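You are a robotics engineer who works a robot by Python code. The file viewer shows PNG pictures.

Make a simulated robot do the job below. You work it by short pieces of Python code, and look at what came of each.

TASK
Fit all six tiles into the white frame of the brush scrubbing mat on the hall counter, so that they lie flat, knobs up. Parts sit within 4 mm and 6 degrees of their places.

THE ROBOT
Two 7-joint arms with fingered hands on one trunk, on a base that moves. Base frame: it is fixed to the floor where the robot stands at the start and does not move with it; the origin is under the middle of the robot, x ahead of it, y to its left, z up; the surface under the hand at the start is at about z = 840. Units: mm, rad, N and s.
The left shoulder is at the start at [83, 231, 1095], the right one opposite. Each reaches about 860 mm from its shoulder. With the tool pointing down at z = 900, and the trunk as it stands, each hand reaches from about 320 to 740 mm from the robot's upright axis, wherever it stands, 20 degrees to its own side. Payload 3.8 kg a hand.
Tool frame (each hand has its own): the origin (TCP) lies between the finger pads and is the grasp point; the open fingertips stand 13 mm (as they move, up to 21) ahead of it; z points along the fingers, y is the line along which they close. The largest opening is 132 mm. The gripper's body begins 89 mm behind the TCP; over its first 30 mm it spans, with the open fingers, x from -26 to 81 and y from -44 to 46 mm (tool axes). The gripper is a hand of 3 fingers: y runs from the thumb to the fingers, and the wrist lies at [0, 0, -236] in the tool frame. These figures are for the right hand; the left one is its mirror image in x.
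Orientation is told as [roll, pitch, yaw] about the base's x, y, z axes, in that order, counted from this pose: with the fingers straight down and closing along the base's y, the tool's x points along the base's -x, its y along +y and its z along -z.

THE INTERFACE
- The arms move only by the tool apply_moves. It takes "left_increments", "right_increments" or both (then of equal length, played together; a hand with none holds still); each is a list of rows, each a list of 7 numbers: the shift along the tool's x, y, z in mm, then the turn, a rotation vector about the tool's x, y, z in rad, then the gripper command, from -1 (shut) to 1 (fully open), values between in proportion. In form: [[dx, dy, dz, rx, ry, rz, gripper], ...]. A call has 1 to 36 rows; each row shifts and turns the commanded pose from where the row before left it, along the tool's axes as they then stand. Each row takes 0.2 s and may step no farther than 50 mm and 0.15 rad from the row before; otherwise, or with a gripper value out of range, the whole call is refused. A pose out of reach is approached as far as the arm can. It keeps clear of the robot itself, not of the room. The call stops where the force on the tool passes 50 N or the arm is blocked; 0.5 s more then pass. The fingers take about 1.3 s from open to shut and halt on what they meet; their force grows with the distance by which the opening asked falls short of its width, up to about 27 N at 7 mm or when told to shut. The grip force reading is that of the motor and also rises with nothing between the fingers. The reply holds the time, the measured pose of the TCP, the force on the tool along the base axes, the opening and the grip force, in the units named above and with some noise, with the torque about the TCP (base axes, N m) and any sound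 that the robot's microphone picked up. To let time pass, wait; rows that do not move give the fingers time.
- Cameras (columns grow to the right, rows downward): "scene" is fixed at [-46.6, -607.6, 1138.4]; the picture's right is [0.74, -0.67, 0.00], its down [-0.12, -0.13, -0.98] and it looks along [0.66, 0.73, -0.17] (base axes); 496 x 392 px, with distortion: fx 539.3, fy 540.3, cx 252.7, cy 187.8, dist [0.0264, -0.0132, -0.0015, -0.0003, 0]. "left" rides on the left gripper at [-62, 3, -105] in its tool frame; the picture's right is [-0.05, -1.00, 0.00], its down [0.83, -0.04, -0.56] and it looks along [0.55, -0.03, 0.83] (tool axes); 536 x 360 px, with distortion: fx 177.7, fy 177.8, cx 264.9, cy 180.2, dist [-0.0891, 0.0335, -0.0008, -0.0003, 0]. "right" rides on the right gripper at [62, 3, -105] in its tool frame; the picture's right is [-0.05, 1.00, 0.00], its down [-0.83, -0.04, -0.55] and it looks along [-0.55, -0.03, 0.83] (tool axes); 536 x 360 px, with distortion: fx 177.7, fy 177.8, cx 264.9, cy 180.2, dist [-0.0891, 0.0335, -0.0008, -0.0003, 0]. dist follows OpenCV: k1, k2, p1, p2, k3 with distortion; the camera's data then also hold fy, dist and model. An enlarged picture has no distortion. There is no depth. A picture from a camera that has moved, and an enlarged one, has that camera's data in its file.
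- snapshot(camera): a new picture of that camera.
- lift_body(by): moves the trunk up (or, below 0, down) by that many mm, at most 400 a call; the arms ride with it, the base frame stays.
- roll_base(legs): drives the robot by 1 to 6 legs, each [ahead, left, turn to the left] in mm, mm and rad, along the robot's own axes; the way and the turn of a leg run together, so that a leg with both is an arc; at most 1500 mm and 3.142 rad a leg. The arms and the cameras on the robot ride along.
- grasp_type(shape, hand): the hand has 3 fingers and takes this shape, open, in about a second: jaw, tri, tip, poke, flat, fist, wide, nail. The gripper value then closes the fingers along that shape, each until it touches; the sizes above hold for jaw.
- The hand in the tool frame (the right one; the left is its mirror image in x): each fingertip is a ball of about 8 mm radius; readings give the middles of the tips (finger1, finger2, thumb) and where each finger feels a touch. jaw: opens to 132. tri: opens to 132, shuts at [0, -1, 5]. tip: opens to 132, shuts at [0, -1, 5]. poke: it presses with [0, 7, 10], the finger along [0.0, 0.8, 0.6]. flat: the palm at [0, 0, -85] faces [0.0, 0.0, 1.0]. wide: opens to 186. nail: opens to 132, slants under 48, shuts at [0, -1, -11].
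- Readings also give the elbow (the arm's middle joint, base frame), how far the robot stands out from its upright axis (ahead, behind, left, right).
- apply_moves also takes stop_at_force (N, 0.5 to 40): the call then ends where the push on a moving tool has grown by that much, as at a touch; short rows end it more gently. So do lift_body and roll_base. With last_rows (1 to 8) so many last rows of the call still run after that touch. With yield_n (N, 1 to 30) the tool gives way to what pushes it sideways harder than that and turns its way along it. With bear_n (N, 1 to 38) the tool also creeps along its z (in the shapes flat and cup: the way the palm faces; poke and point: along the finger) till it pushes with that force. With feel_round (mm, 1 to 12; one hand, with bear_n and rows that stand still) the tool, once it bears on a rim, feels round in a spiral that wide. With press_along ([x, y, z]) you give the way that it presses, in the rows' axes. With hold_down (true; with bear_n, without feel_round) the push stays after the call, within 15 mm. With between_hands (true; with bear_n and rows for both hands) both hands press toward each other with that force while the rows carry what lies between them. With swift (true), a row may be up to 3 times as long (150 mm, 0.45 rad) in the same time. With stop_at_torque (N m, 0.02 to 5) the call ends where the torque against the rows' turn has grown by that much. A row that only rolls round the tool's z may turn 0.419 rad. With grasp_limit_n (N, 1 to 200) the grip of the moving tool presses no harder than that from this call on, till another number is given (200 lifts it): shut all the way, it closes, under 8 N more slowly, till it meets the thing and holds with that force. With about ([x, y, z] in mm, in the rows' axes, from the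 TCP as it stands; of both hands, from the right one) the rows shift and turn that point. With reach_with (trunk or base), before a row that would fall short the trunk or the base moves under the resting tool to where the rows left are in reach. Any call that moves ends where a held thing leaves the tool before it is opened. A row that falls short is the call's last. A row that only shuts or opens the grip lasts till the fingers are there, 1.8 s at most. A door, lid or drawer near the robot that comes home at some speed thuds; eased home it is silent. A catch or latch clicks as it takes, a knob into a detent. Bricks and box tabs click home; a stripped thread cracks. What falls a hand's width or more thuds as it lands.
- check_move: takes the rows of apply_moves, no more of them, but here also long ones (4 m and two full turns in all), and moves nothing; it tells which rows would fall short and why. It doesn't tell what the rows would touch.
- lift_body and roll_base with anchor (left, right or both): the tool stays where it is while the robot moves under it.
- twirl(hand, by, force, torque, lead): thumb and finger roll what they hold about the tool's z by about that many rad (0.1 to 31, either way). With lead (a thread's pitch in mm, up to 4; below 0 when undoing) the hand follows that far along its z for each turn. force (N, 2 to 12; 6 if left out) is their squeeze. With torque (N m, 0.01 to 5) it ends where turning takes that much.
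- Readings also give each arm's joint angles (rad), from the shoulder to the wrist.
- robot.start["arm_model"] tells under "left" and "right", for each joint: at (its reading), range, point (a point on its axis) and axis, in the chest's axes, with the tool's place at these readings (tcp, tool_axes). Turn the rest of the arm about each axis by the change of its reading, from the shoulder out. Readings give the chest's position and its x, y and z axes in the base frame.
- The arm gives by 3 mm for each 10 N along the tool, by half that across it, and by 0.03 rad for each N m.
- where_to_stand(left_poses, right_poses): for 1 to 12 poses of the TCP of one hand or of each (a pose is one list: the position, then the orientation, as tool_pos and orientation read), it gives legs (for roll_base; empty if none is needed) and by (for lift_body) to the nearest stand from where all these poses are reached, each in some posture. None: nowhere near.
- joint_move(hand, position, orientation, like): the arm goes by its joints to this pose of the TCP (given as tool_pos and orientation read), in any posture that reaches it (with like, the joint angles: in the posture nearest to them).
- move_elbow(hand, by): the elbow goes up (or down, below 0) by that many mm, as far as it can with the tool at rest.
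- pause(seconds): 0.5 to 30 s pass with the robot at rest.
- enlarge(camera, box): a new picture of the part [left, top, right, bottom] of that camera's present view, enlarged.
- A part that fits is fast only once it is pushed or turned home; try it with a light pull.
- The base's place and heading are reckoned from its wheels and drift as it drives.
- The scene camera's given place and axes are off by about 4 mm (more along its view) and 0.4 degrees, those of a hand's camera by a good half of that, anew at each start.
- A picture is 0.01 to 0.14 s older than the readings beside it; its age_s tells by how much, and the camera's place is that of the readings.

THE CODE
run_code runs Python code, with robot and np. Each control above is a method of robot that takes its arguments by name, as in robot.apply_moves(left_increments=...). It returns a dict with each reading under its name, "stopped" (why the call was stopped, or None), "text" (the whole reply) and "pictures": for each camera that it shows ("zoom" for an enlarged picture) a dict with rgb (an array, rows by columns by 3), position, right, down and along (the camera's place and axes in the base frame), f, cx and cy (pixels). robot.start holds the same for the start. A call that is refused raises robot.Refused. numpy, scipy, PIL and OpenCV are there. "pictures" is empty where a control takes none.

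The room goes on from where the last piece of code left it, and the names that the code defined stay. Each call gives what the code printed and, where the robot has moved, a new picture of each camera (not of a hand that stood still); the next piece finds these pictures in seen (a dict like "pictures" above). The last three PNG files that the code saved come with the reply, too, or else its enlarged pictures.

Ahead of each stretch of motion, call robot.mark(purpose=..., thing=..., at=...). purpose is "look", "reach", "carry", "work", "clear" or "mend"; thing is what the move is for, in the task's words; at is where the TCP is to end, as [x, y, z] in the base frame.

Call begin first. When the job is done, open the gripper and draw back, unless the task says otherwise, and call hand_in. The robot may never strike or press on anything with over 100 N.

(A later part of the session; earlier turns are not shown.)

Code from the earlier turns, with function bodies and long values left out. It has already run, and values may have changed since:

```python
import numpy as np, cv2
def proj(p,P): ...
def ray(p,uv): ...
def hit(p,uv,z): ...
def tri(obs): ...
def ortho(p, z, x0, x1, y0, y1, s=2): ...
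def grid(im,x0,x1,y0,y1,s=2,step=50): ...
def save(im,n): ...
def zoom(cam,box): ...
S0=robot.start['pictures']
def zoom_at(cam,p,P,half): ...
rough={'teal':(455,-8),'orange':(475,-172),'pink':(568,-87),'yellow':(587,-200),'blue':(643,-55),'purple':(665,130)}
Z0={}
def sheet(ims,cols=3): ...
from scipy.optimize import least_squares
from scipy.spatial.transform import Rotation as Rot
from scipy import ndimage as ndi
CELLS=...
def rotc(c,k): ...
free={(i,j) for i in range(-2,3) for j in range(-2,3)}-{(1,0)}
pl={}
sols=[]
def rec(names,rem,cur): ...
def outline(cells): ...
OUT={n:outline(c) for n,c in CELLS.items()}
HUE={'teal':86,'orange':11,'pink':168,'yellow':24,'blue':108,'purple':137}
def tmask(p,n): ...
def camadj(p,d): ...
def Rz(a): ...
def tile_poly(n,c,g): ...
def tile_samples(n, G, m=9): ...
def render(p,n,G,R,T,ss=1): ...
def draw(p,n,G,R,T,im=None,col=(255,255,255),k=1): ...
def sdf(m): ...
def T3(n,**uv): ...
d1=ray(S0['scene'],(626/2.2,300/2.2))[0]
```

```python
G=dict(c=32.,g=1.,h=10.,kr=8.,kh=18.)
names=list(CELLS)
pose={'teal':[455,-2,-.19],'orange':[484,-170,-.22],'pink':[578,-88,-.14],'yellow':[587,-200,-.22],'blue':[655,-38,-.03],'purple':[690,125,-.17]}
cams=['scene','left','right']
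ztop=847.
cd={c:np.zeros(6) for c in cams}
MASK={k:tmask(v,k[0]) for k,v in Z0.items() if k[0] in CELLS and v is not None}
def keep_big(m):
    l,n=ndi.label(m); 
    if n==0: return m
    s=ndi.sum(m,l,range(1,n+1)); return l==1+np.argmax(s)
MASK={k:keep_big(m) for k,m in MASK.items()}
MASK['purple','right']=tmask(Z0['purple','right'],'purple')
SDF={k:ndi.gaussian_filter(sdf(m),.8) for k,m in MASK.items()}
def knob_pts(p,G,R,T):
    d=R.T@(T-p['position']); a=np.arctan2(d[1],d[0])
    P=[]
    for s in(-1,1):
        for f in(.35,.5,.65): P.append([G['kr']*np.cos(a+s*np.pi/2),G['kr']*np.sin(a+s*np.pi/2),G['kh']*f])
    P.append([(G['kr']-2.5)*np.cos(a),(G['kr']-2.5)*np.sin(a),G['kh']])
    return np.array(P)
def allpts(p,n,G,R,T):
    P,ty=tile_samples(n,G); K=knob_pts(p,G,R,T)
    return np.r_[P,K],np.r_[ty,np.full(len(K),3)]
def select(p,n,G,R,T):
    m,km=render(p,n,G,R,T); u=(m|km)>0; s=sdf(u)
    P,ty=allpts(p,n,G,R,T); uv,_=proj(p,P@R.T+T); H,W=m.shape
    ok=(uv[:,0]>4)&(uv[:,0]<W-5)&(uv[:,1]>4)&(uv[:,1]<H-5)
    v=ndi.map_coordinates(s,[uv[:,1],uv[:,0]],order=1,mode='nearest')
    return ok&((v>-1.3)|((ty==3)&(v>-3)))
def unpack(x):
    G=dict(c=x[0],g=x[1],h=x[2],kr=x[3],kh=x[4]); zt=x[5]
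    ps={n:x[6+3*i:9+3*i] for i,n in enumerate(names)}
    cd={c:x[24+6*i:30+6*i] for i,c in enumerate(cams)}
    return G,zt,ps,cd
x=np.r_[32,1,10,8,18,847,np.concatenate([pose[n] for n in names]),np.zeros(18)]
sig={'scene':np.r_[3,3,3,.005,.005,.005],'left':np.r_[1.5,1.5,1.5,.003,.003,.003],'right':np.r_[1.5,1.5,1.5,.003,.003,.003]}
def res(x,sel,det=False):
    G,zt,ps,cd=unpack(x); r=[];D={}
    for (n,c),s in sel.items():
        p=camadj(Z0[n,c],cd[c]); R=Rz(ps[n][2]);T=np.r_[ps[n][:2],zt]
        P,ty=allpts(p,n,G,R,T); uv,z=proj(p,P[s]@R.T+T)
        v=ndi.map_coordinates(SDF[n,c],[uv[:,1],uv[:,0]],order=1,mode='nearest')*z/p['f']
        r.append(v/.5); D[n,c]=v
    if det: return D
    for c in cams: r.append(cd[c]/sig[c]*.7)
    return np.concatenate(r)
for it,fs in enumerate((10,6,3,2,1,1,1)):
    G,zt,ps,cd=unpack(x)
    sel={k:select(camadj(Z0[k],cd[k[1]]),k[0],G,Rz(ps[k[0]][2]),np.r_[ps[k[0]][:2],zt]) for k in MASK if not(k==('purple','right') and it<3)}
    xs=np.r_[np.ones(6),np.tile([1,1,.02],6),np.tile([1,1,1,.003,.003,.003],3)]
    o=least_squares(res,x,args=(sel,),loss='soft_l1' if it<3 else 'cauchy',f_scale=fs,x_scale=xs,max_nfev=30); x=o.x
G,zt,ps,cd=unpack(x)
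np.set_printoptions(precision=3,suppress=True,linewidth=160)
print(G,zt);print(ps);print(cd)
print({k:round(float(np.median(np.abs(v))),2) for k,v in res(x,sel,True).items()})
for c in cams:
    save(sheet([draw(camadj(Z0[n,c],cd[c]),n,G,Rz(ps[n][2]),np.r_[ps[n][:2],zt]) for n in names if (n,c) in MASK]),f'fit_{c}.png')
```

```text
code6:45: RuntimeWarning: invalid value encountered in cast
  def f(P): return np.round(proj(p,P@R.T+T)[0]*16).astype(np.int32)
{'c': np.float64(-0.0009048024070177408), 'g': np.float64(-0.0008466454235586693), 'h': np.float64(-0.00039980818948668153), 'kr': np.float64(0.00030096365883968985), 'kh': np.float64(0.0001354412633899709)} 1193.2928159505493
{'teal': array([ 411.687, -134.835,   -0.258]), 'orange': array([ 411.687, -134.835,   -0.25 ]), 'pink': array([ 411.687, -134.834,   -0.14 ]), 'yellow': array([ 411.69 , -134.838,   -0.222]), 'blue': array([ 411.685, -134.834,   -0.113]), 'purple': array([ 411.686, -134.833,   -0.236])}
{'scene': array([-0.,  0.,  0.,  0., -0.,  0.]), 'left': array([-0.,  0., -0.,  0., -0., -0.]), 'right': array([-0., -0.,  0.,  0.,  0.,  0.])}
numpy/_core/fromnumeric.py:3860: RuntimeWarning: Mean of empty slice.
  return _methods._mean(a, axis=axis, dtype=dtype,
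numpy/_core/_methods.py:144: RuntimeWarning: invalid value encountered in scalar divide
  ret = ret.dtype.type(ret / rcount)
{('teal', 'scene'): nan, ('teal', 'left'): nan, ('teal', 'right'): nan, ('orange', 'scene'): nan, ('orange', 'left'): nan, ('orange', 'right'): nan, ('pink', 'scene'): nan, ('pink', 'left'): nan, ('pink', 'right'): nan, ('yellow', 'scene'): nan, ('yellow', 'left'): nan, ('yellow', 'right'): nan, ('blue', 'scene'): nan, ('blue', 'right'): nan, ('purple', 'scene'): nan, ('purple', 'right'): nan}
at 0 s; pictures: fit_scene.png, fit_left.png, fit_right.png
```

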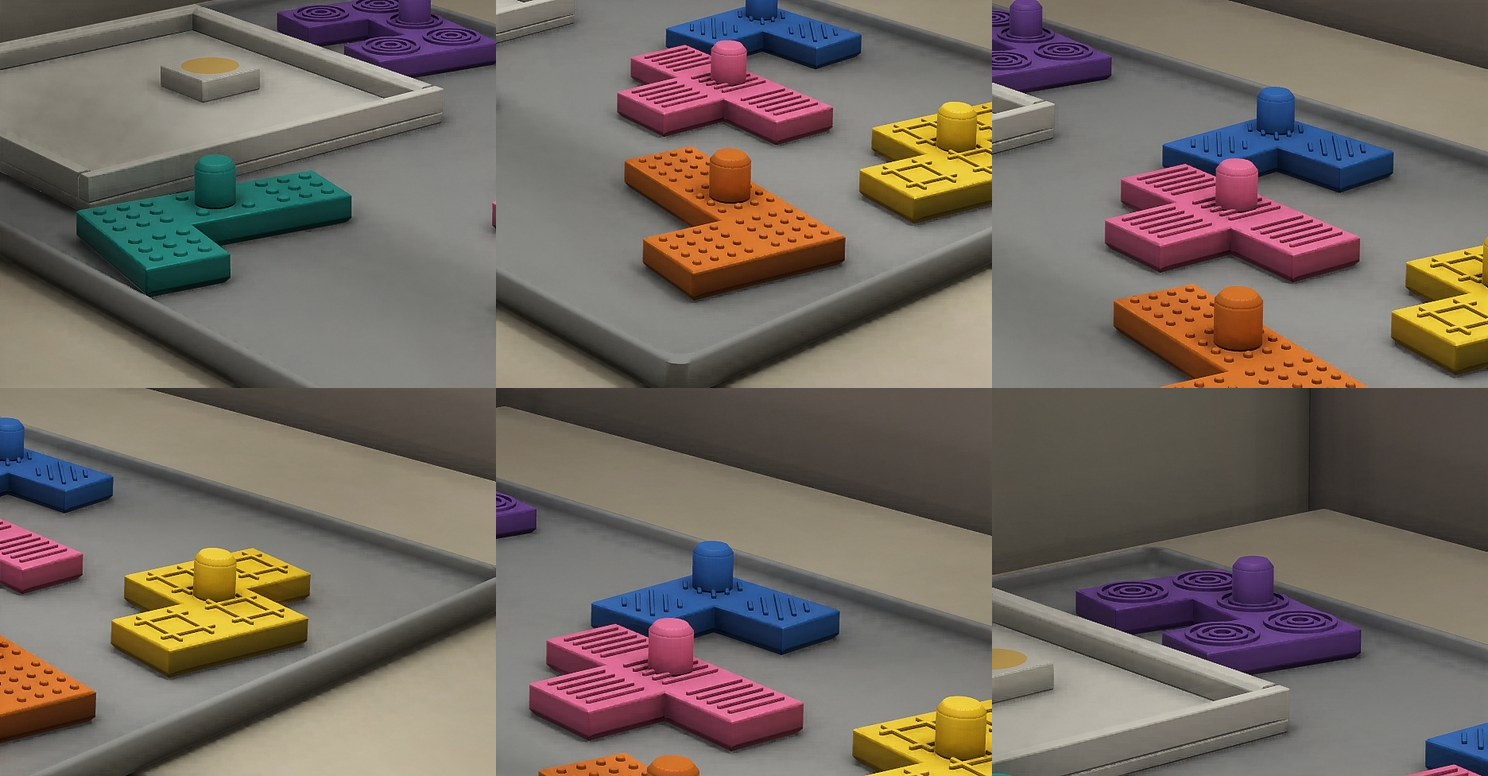

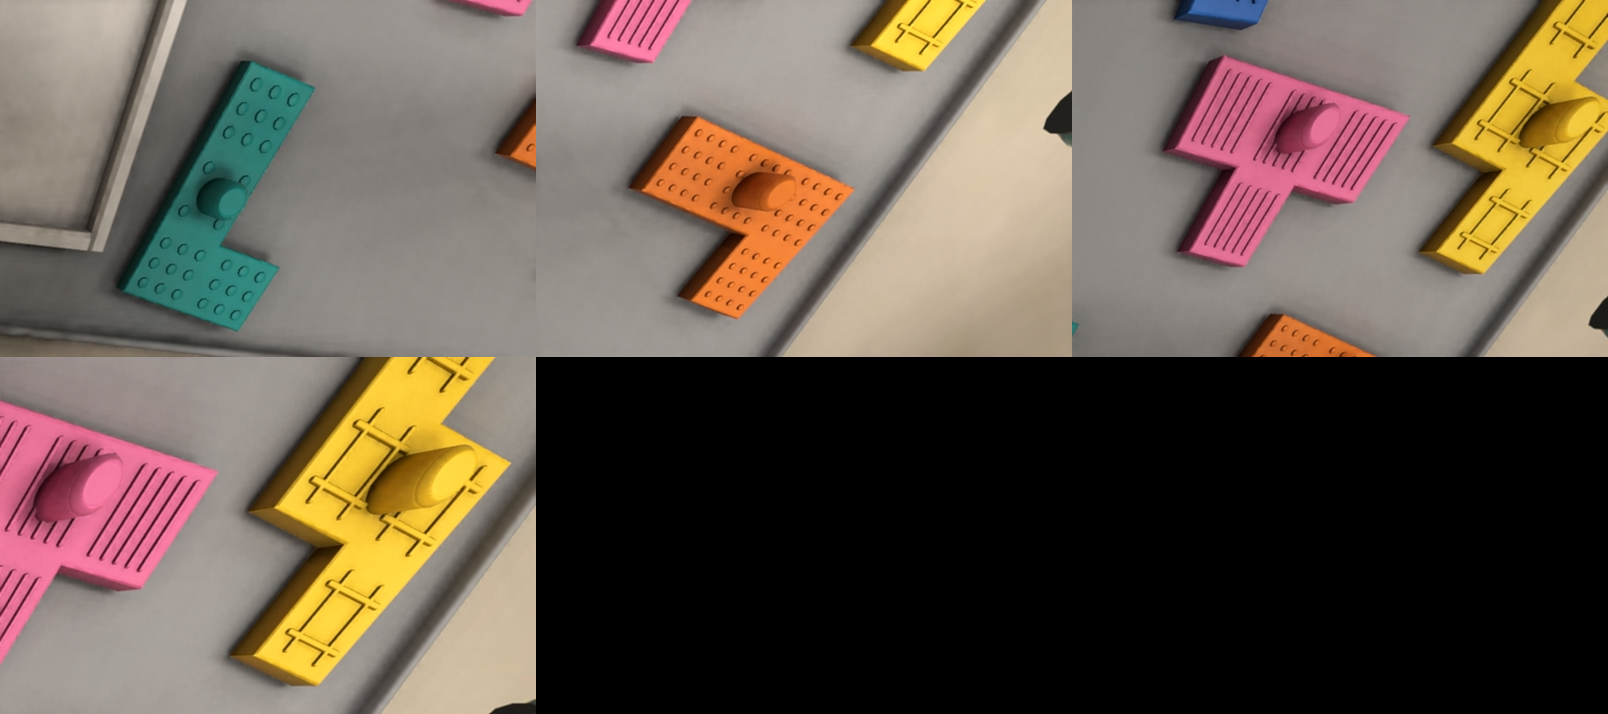

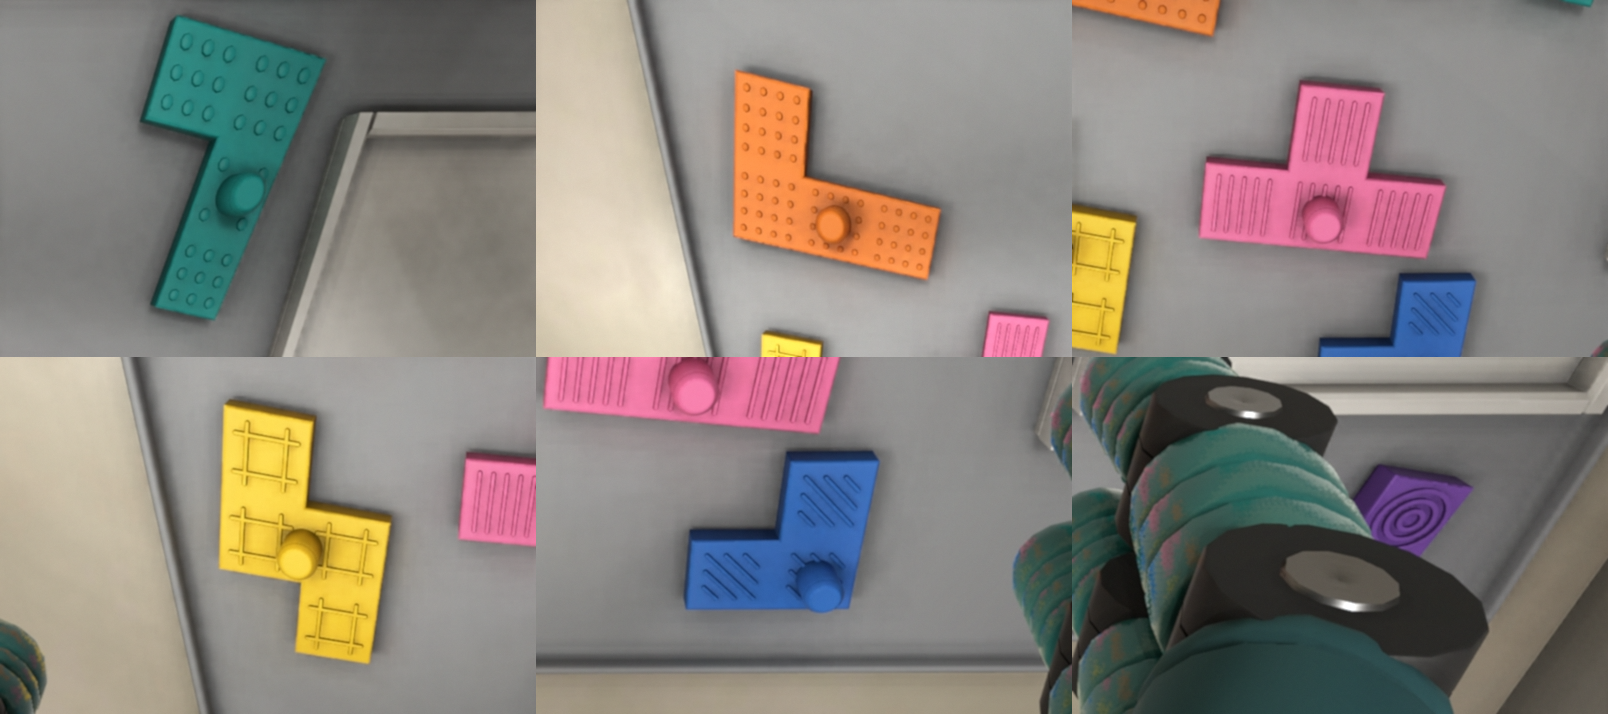

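```python
x0=np.r_[32,1,10,8,18,847,np.concatenate([pose[n] for n in names]),np.zeros(18)]
x=x0.copy()
def res(x,sel,det=False,w=1):
    G,zt,ps,cd=unpack(x); r=[];D={}
    for (n,c),s in sel.items():
        p=camadj(Z0[n,c],cd[c]); R=Rz(ps[n][2]);T=np.r_[ps[n][:2],zt]
        P,ty=allpts(p,n,G,R,T); uv,z=proj(p,P[s]@R.T+T)
        sc=(np.r_[pose[n][:2],847]-Z0[n,c]['position'])@Z0[n,c]['along']/p['f']
        v=ndi.map_coordinates(SDF[n,c],[uv[:,1],uv[:,0]],order=1,mode='nearest')*sc
        D[n,c]=v
        v=v/.5; fs=w
        r.append(np.sign(v)*fs*np.sqrt(np.log1p((v/fs)**2)))
    if det: return D
    for c in cams: r.append(cd[c]/sig[c]*2)
    r.append((x[:5]-x0[:5])/np.r_[1,1,2,1,2]*(w**2))
    return np.concatenate(r)
for it,fs in enumerate((20,12,6,3,2,1,1,1)):
    G,zt,ps,cd=unpack(x)
    sel={k:select(camadj(Z0[k],cd[k[1]]),k[0],G,Rz(ps[k[0]][2]),np.r_[ps[k[0]][:2],zt]) for k in MASK if not(k==('purple','right') and it<4)}
    xs=np.r_[np.ones(6),np.tile([1,1,.02],6),np.tile([1,1,1,.003,.003,.003],3)]
    o=least_squares(res,x,args=(sel,False,fs),x_scale=xs,max_nfev=20); x=o.x
G,zt,ps,cd=unpack(x)
print(G,zt);print(ps);print(cd)
print({k:round(float(np.median(np.abs(v))),2) for k,v in res(x,sel,True).items()})
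for c in cams:
    save(sheet([draw(camadj(Z0[n,c],cd[c]),n,G,Rz(ps[n][2]),np.r_[ps[n][:2],zt]) for n in names if (n,c) in MASK]),f'fit_{c}.png')
```

```text
{'c': np.float64(32.05701099701074), 'g': np.float64(0.6523375792574124), 'h': np.float64(9.427008791119833), 'kr': np.float64(7.40615451827389), 'kh': np.float64(16.523990434170095)} 853.9644693233838
{'teal': array([455.753,   1.828,  -0.251]), 'orange': array([ 480.848, -168.828,   -0.254]), 'pink': array([575.25 , -87.201,  -0.152]), 'yellow': array([ 583.468, -195.758,   -0.247]), 'blue': array([656.276, -38.046,  -0.055]), 'purple': array([680.533, 128.375,  -0.245])}
{'scene': array([ 1.629, -2.531, -0.121,  0.007, -0.01 , -0.003]), 'left': array([ 1.633, -0.397, -0.383, -0.001, -0.003,  0.002]), 'right': array([-2.039,  1.029,  0.414,  0.004,  0.001, -0.001])}
{('teal', 'scene'): 0.15, ('teal', 'left'): 0.17, ('teal', 'right'): 0.21, ('orange', 'scene'): 0.13, ('orange', 'left'): 0.1, ('orange', 'right'): 0.25, ('pink', 'scene'): 0.23, ('pink', 'left'): 0.1, ('pink', 'right'): 0.12, ('yellow', 'scene'): 0.23, ('yellow', 'left'): 0.49, ('yellow', 'right'): 0.23, ('blue', 'scene'): 0.16, ('blue', 'right'): 0.19, ('purple', 'scene'): 0.61, ('purple', 'right'): 26.64}
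at 0 s; pictures: fit_scene.png, fit_left.png, fit_right.png
```

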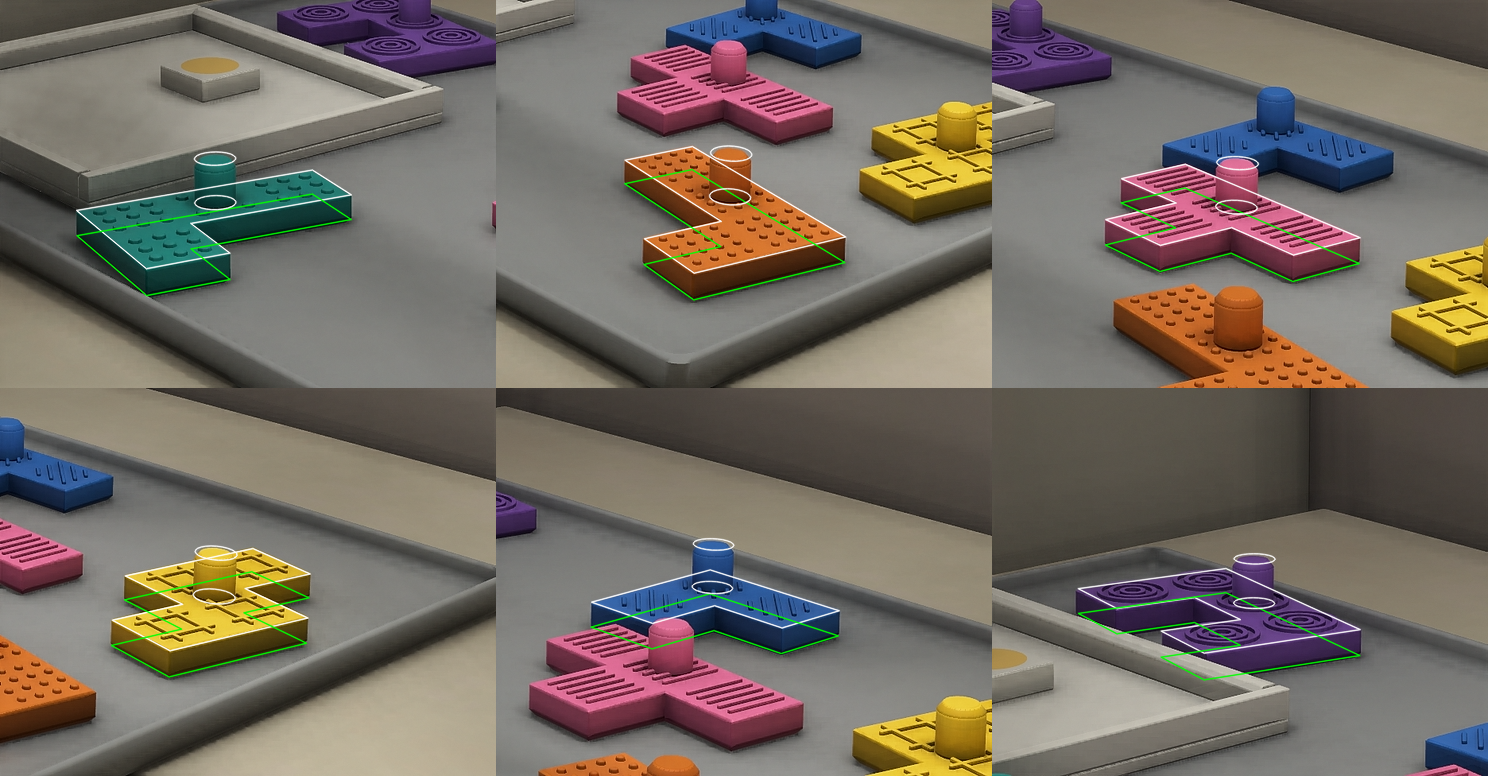

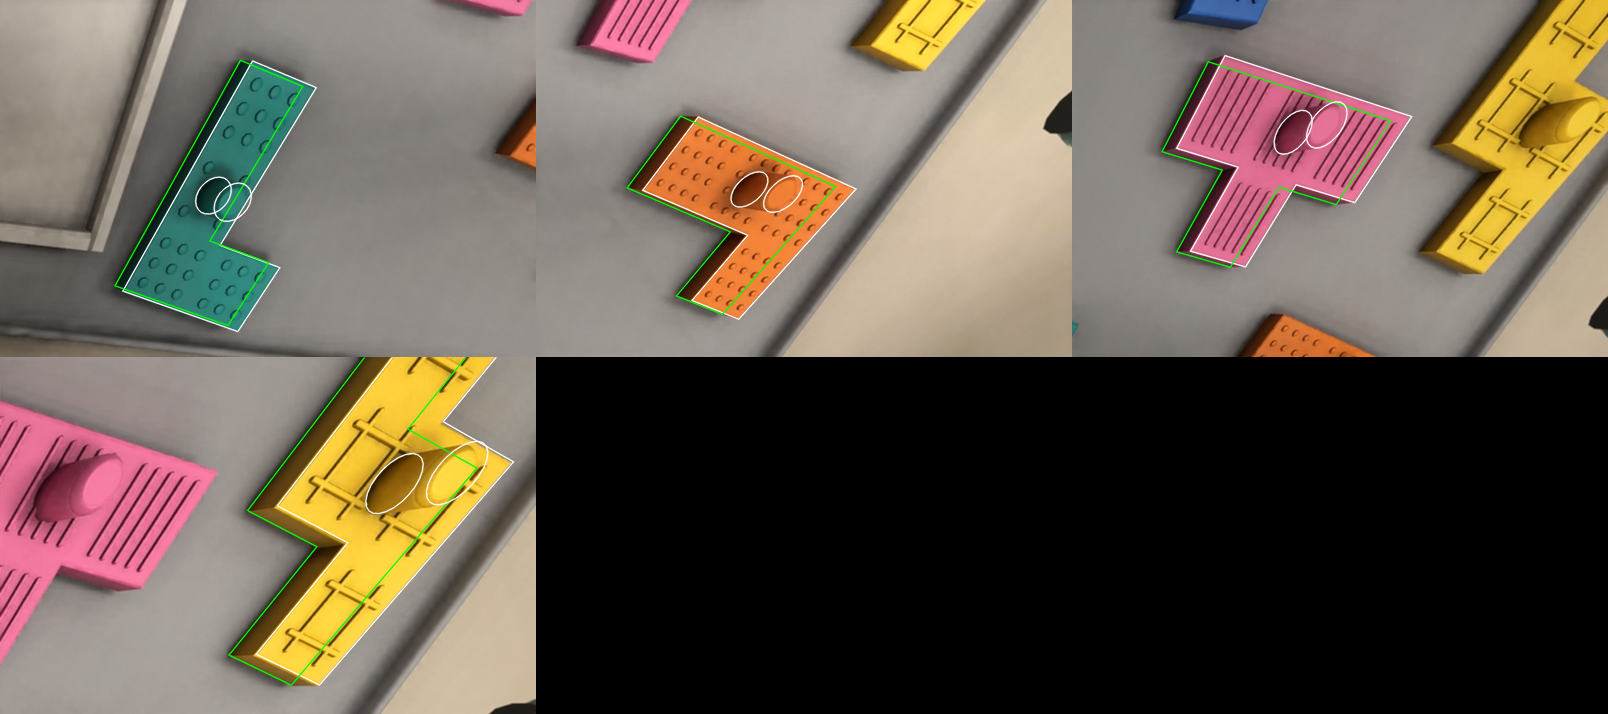

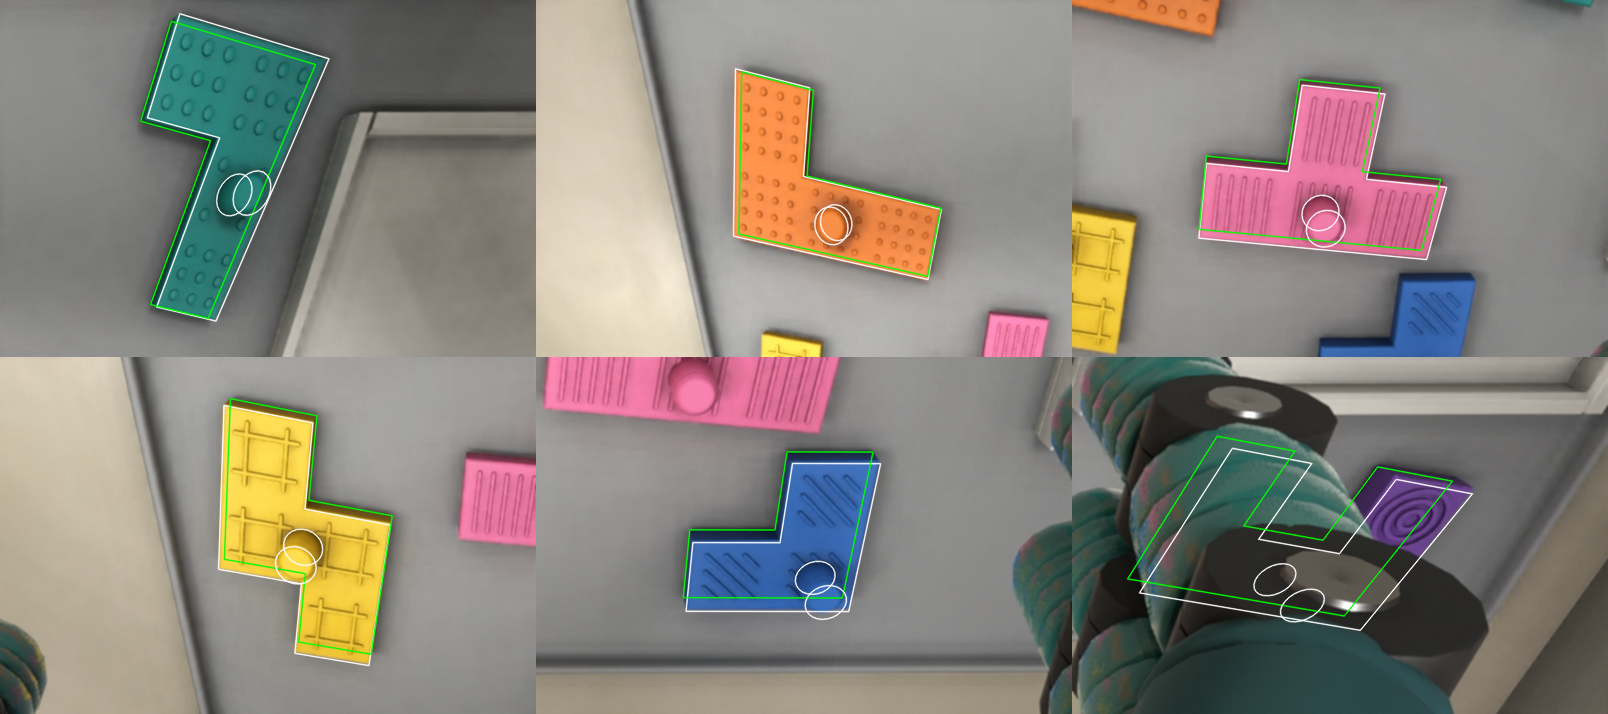

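```python
ZF={}
cor={'nl':(440,215),'nr':(432,45),'fr':(604,36),'fl':(612,207),'blk':(553,126)}
for k,(a,b) in cor.items():
    for c in cams:
        ZF[k,c]=zoom_at(c,S0[c],(a,b,853),26)
for c in cams:
    save(sheet([ZF[k,c]['rgb'] for k in cor if ZF[k,c] is not None]),f'fr_{c}.png')
    print(c,[k for k in cor if ZF[k,c] is not None])
```

```text
scene ['nl', 'nr', 'fr', 'fl', 'blk']
left ['nl', 'nr', 'fr', 'blk']
right ['nl', 'nr', 'fr', 'fl', 'blk']
at 0 s; pictures: fr_scene.png, fr_left.png, fr_right.png
```

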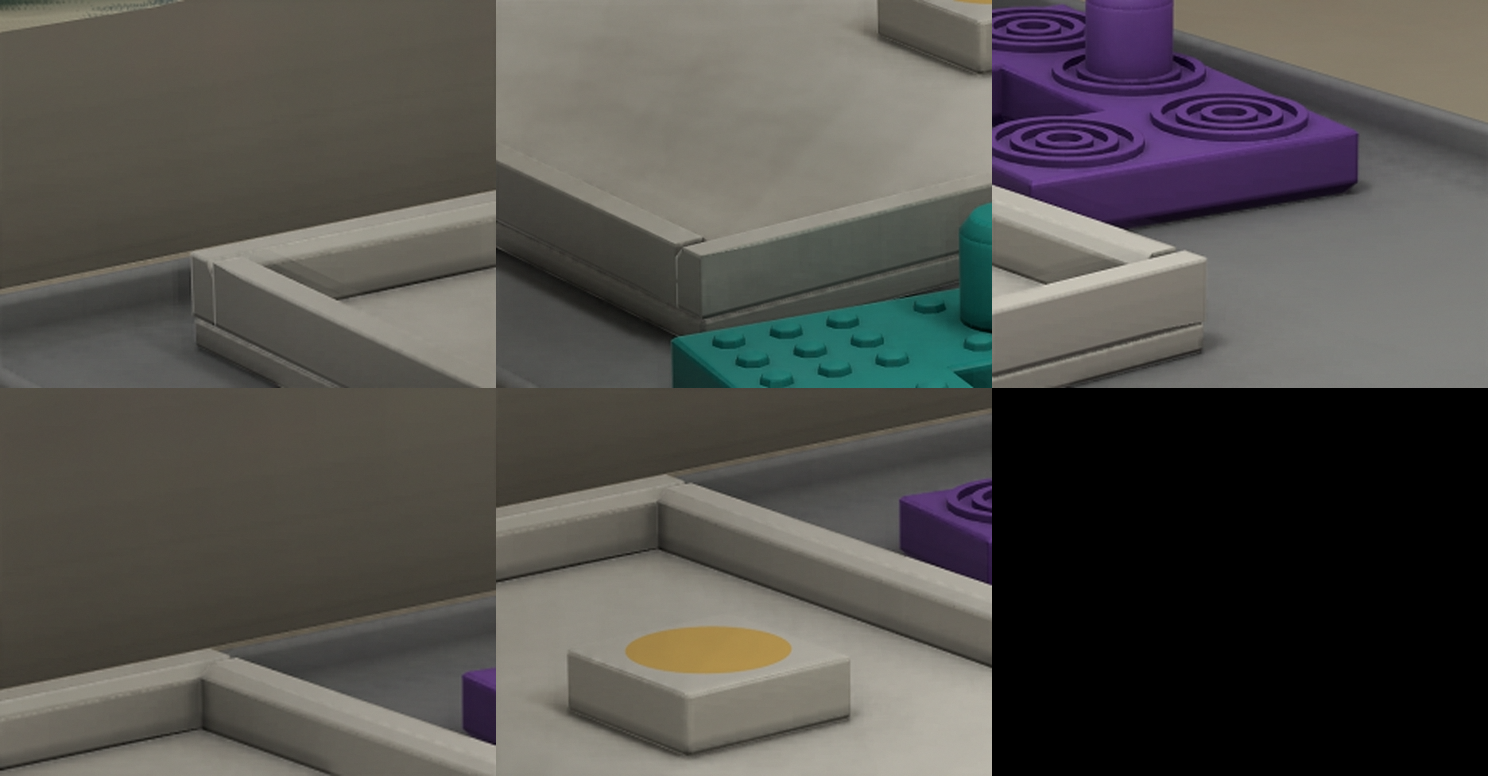

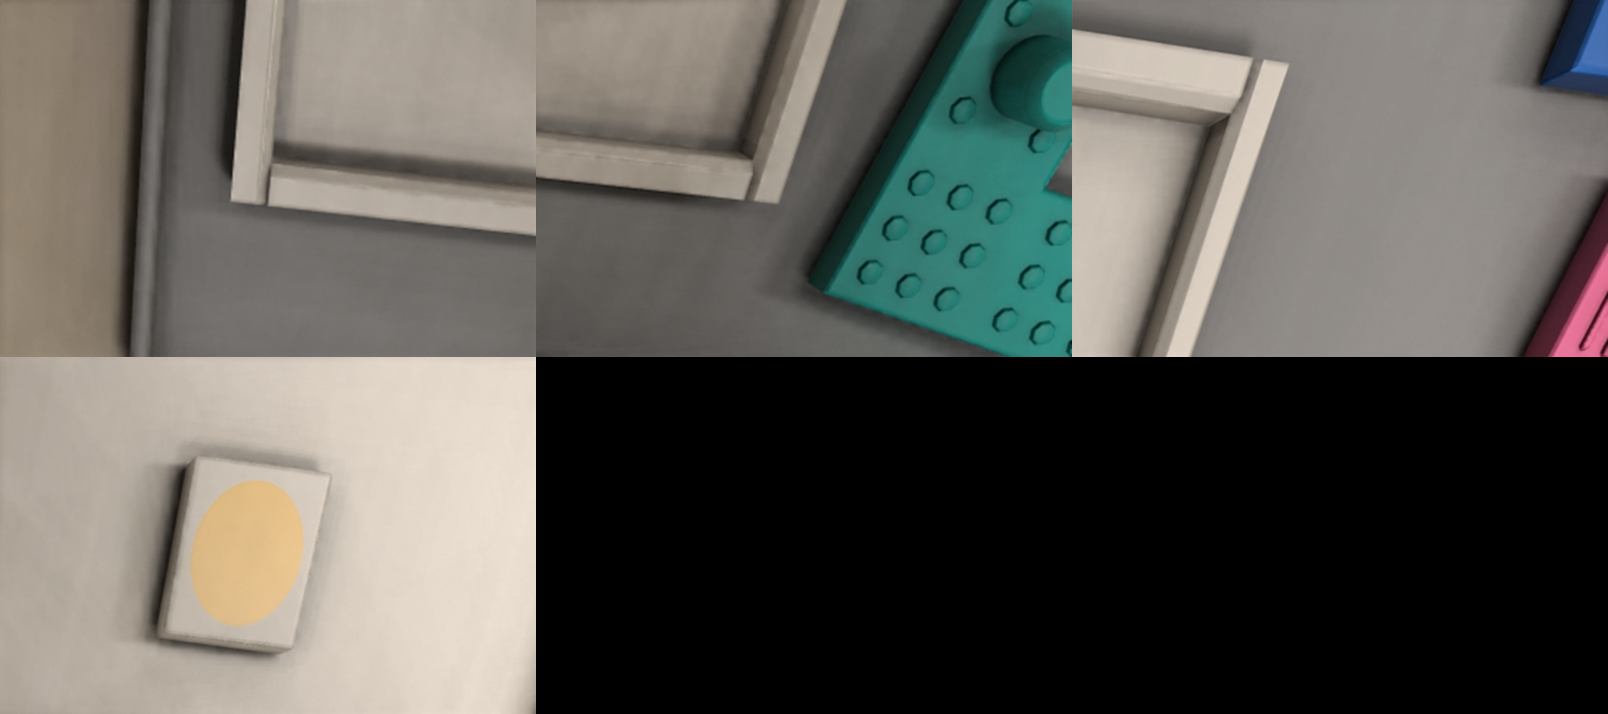

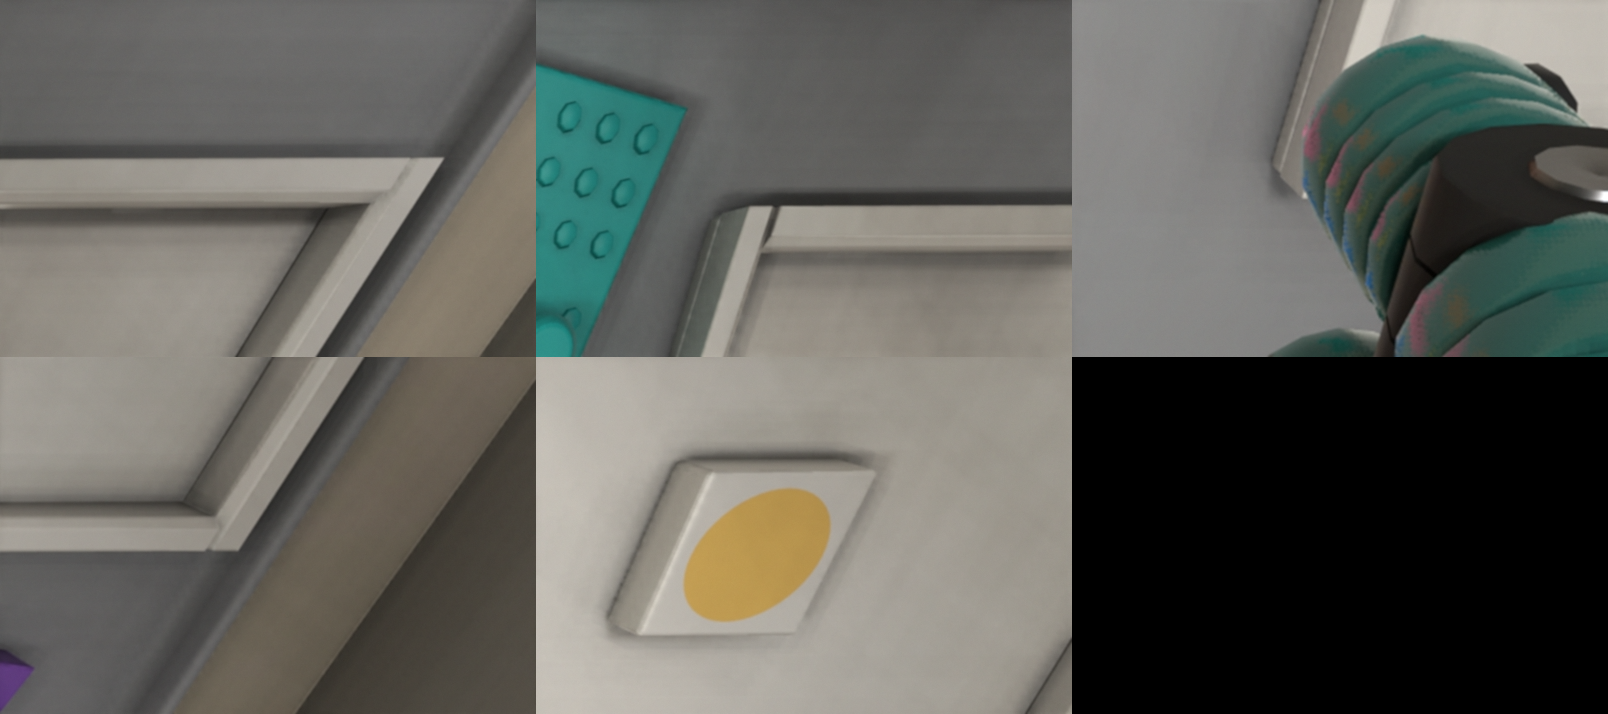

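```python
def TF(k,**uv): 
    X,e=tri([(camadj(ZF[k,c],cd[c]),v) for c,v in uv.items()]); print(k,X,np.round(e,2)); return X
nl=TF('nl',scene=(192,252),left=(231,201),right=(444,158))
nr=TF('nr',scene=(702-496,256),left=(779-536,203),right=(749-536,206))
fr=TF('fr',scene=(1207-992,257),left=(1288-1072,64))
fl=TF('fl',scene=(214,649-388),right=(237,550-357))
dot=TF('blk',scene=(708.5-496,649.5-388),left=(247,553-357),right=(757-536,555-357))
TF('blk',scene=(568-496,651-388),left=(165,634-357),right=(877-536,471-357))
TF('blk',scene=(690-496,696-388),left=(294,647-357),right=(710-536,472-357))
TF('blk',scene=(850-496,659-388),left=(332,474-357),right=(639-536,634-357))
ifl=TF('fl',scene=(202,729-388),right=(184,501-357))
ifl2=TF('fl',scene=(202,679-388),right=(216,515-357))
print('inner fr floor',hit(camadj(ZF['fr','left'],cd['left']),(1209-1072,125),ifl[2]))
print('inner nl floor',hit(camadj(ZF['nl','right'],cd['right']),(327,209),ifl[2]))
C=np.array([nl,nr,fr,fl]); print(C.mean(0),np.linalg.norm(C-np.roll(C,1,0),axis=1))
print(np.arctan2(*(fl-nl)[[1,0]]),np.arctan2(*(fr-nr)[[1,0]]),np.arctan2(*(nl-nr)[[1,0]])-np.pi/2,np.arctan2(*(fl-fr)[[1,0]])-np.pi/2)
print('counter',hit(camadj(S0['left'],cd['left']),np.array([(503,357),(780,385),(1170,417),(503,10)])/2.2,841))
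print('counter',hit(camadj(S0['right'],cd['right']),np.array([(400,507),(780,508),(925,470)])/2.2,841))
print('counter',hit(camadj(S0['scene'],cd['scene']),np.array([(632,503),(120,605),(1090,622)])/2.2,841))
```

```text
nl [439.76  219.819 857.724] [0.61 0.53 0.09]
nr [430.928  44.53  858.03 ] [0.07 0.17 0.12]
fr [606.148  35.975 857.976] [0.23 0.23]
fl [614.27  209.411 858.32 ] [0.69 0.69]
blk [554.895 126.255 858.056] [0.3  0.24 0.48]
blk [540.202 141.898 857.434] [0.45 0.27 0.26]
blk [539.137 111.425 857.389] [0.38 0.13 0.41]
blk [569.3   110.385 857.334] [0.31 0.1  0.37]
fl [607.256 203.642 848.11 ] [0.61 0.61]
fl [606.961 203.23  856.125] [0.65 0.65]
inner fr floor [[599.547  43.519 848.11 ]]
inner nl floor [[446.518 212.37  848.11 ]]
[522.777 127.434 858.013] [174.821 175.512 175.429 173.627]
-0.059574433504717555 -0.04878698433264509 -0.05034516073546058 -0.04679451270419044
counter [[ 288.683  292.289  841.   ]
 [ 268.658  -43.454  841.   ]
 [ 246.367 -570.503  841.   ]
 [ 589.87   277.5    841.   ]]
counter [[ 818.542 -367.635  841.   ]
 [ 846.339   97.245  841.   ]
 [ 793.684  259.076  841.   ]]
counter [[ 843.958  247.524  841.   ]
 [ 303.316  277.642  841.   ]
 [ 828.346 -245.151  841.   ]]
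at 0 s; pictures: none, as the robot has not moved
```

```python
FR=np.array([523.0,127.6,-0.050])
SOL={n:(v[1],v[2]) for n,v in sols[0].items()}
def target(n,FR,c=32.):
    k,o=SOL[n]; xy=FR[:2]+Rz(FR[2])[:2,:2]@(np.array(o)*c); return np.r_[xy,FR[2]+k*np.pi/2]
for n in names: print(n,ps[n],target(n,FR))
for hand,yw in (('left',0.),('right',1.57)):
    P=[[*ps[n][:2],870,0,0,yw] for n in names]+[[*target(n,FR)[:2],875,0,0,yw] for n in names]
    P=[[float(a) for a in p] for p in P]
    r=robot.where_to_stand(**{hand+'_poses':P}); print(hand,r['text'])
Bf=(-700,500,-1400,500)
save(grid(ortho(camadj(S0['left'],cd['left']),0,*Bf,s=.6),*Bf,s=.6,step=200),'floor.png')
save(zoom('scene',[0,240,200,392])['rgb'],'under.png')
save(zoom('left',[170,120,400,330])['rgb'],'body.png')
```

```text
teal [455.753   1.828  -0.251] [588.519 156.361   4.662]
orange [ 480.848 -168.828   -0.254] [487.841  65.279   4.662]
pink [575.25  -87.201  -0.152] [494.239 193.119   1.521]
yellow [ 583.468 -195.758   -0.247] [475.06  129.999   1.521]
blue [656.276 -38.046  -0.055] [583.721  60.481   4.662]
purple [680.533 128.375  -0.245] [523.    127.6     3.092]
left legs: [[75.0, -75.0, 0.0], [0.0, 0.0, -0.262]]
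by: 0.0
right legs: [[75.0, 0.0, 0.0], [0.0, 0.0, 0.524]]
by: -100.0
at 0 s; pictures: scene, floor.png, under.png, body.png
```

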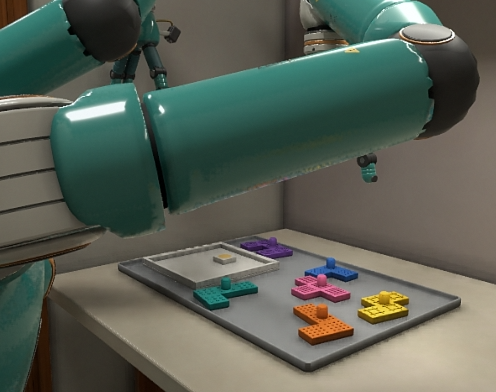

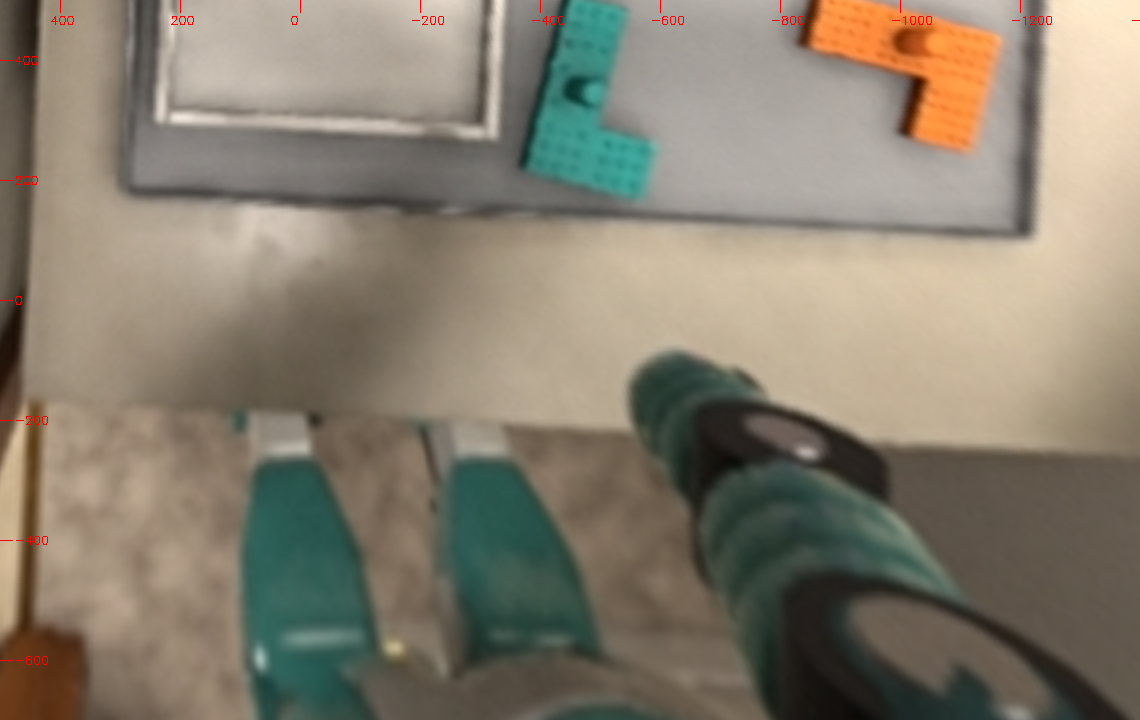

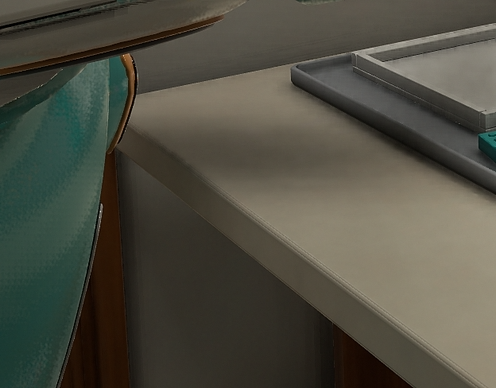

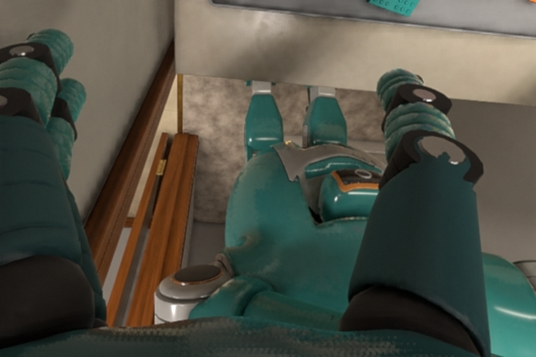

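```python
za=zoom('left',[320,150,536,300]); zb=zoom('right',[0,120,200,300]); zc=zoom('left',[160,110,280,300])
def boost(im,g=.6): 
    im=im.astype(float); im=(im-im.min())/(np.percentile(im,99)-im.min()); return (np.clip(im,0,1)**g*255).astype(np.uint8)
save(cv2.resize(boost(za['rgb']),None,fx=2,fy=2),'a.png');save(cv2.resize(boost(zb['rgb']),None,fx=2,fy=2),'b.png');save(cv2.resize(boost(zc['rgb']),None,fx=2,fy=2),'c.png')
```

```text
at 0 s; pictures: a.png, b.png, c.png
```

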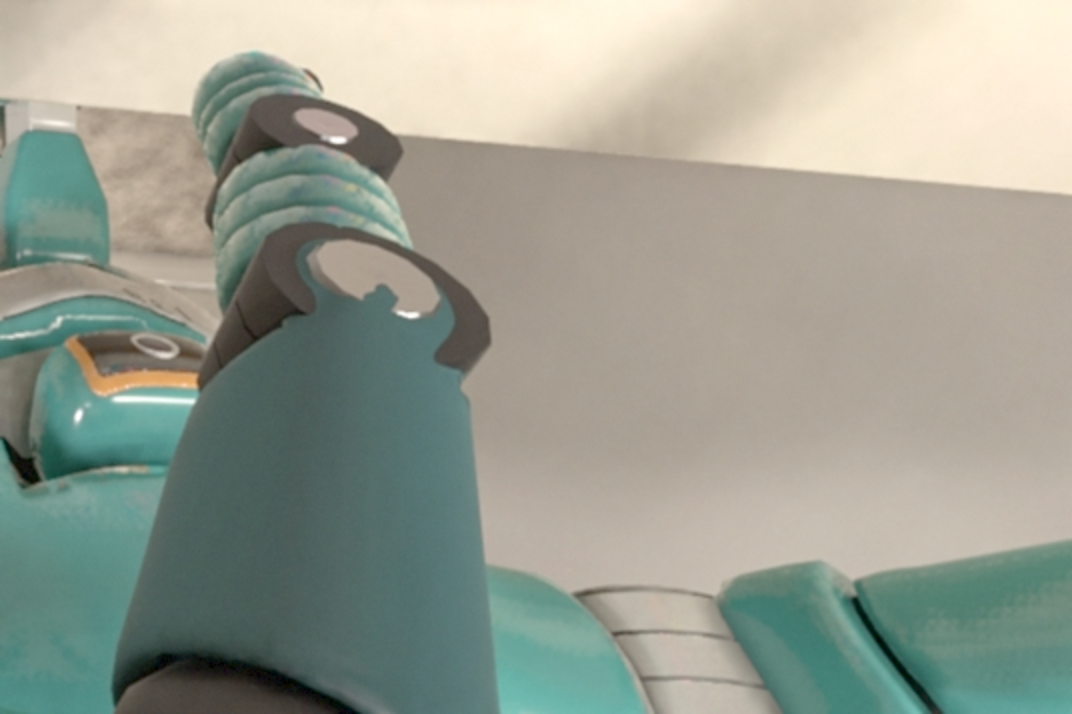

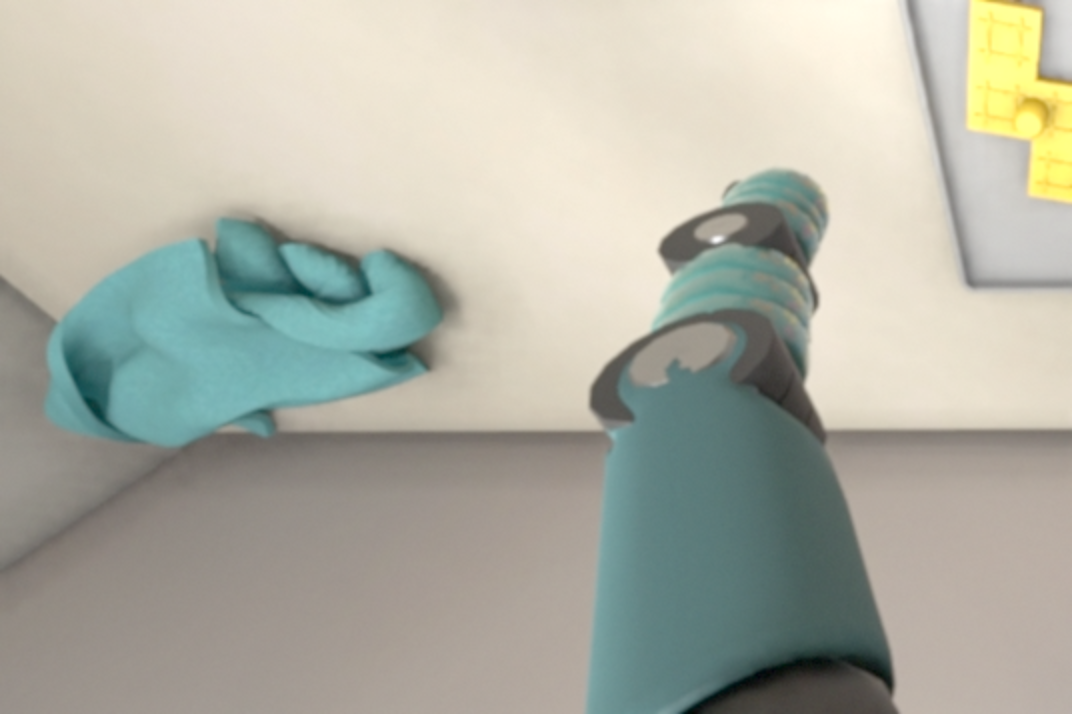

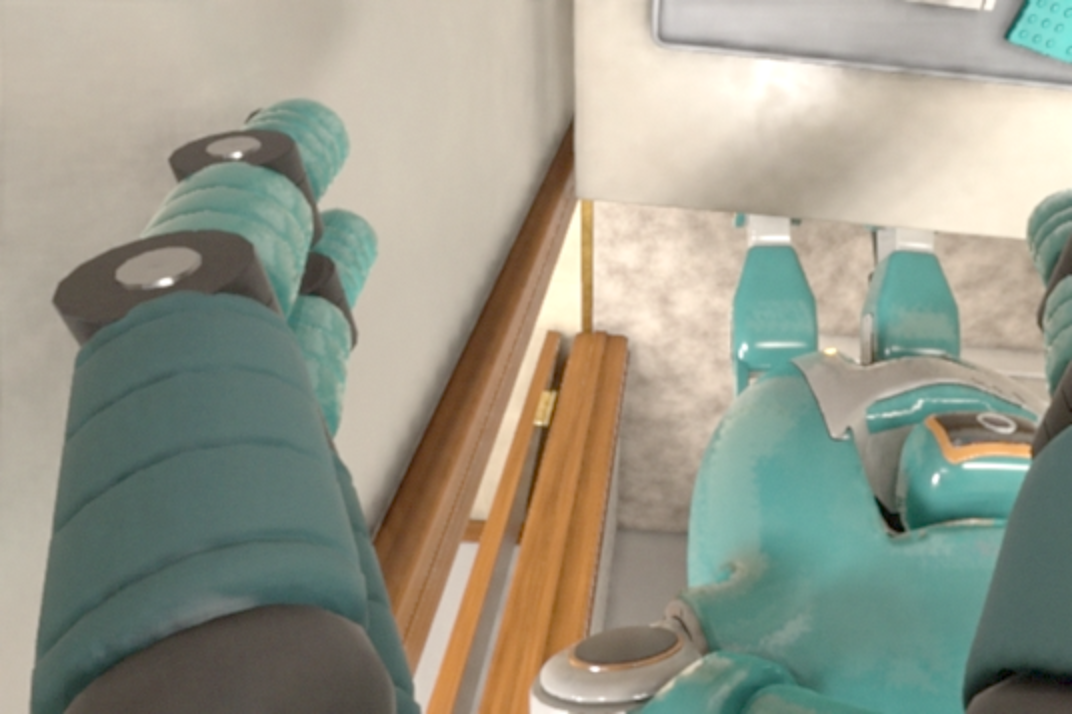

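```python
pa,pb,pc=camadj(za,cd['left']),camadj(zb,cd['right']),camadj(zc,cd['left'])
print('counter right edge',hit(pb,np.array([(0,277),(55,320)])/2,841))
print('counter back edge',hit(pb,np.array([(300,432),(580,432),(1000,430)])/2,841))
for uv in ((180,450),(5,567)):
    d=ray(pb,np.array(uv)/2)[0]; t=(800-pb['position'][0])/d[0]; print('right corner line at x=800',pb['position']+t*d)
print('floor right',hit(pa,np.array([(110,250),(210,257),(190,120),(215,290)])/2,0))
print('floor left',hit(pc,np.array([(586,205),(588,330),(626,338),(618,528),(690,535),(578,335)])/2,0))
# door frame edge (vertical), from left camera and scene
dl=ray(pc,np.array((372,540))/2)[0]; dl2=ray(pc,np.array((570,130))/2)[0]; print(dl[:2]/np.linalg.norm(dl[:2]),dl2[:2]/np.linalg.norm(dl2[:2]))
sc=camadj(S0['scene'],cd['scene'])
for uv in((108,700),(113,850),(40,10)):
    d1=ray(sc,np.array(uv)/2.2)[0]
    t=np.linalg.solve(np.c_[d1[:2],-dl[:2]],(pc['position']-sc['position'])[:2]); print('door frame',sc['position']+t[0]*d1)
```

```text
counter right edge [[ 659.718 -818.34   841.   ]
 [ 692.733 -818.571  841.   ]]
counter back edge [[ 799.267 -748.692  841.   ]
 [ 809.829 -554.031  841.   ]
 [ 823.656 -260.594  841.   ]]
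right corner line at x=800 [ 800.    -821.937  852.55 ]
right corner line at x=800 [ 800.    -821.942  935.632]
floor right [[-550.853 -501.562    0.   ]
 [-558.823 -713.636    0.   ]
 [-232.032 -561.636    0.   ]
 [-650.297 -756.583    0.   ]]
floor left [[ -186.767   439.588     0.   ]
 [ -545.867   452.681     0.   ]
 [ -567.251   357.434     0.   ]
 [-1376.912   396.182     0.   ]
 [-1403.087   161.217     0.   ]
 [ -563.695   478.8       0.   ]]
[-0.894  0.448] [-0.899  0.437]
door frame [303.107 313.014 752.218]
door frame [300.596 314.272 621.975]
door frame [ 288.296  320.431 1287.299]
at 0 s; pictures: none, as the robot has not moved
```

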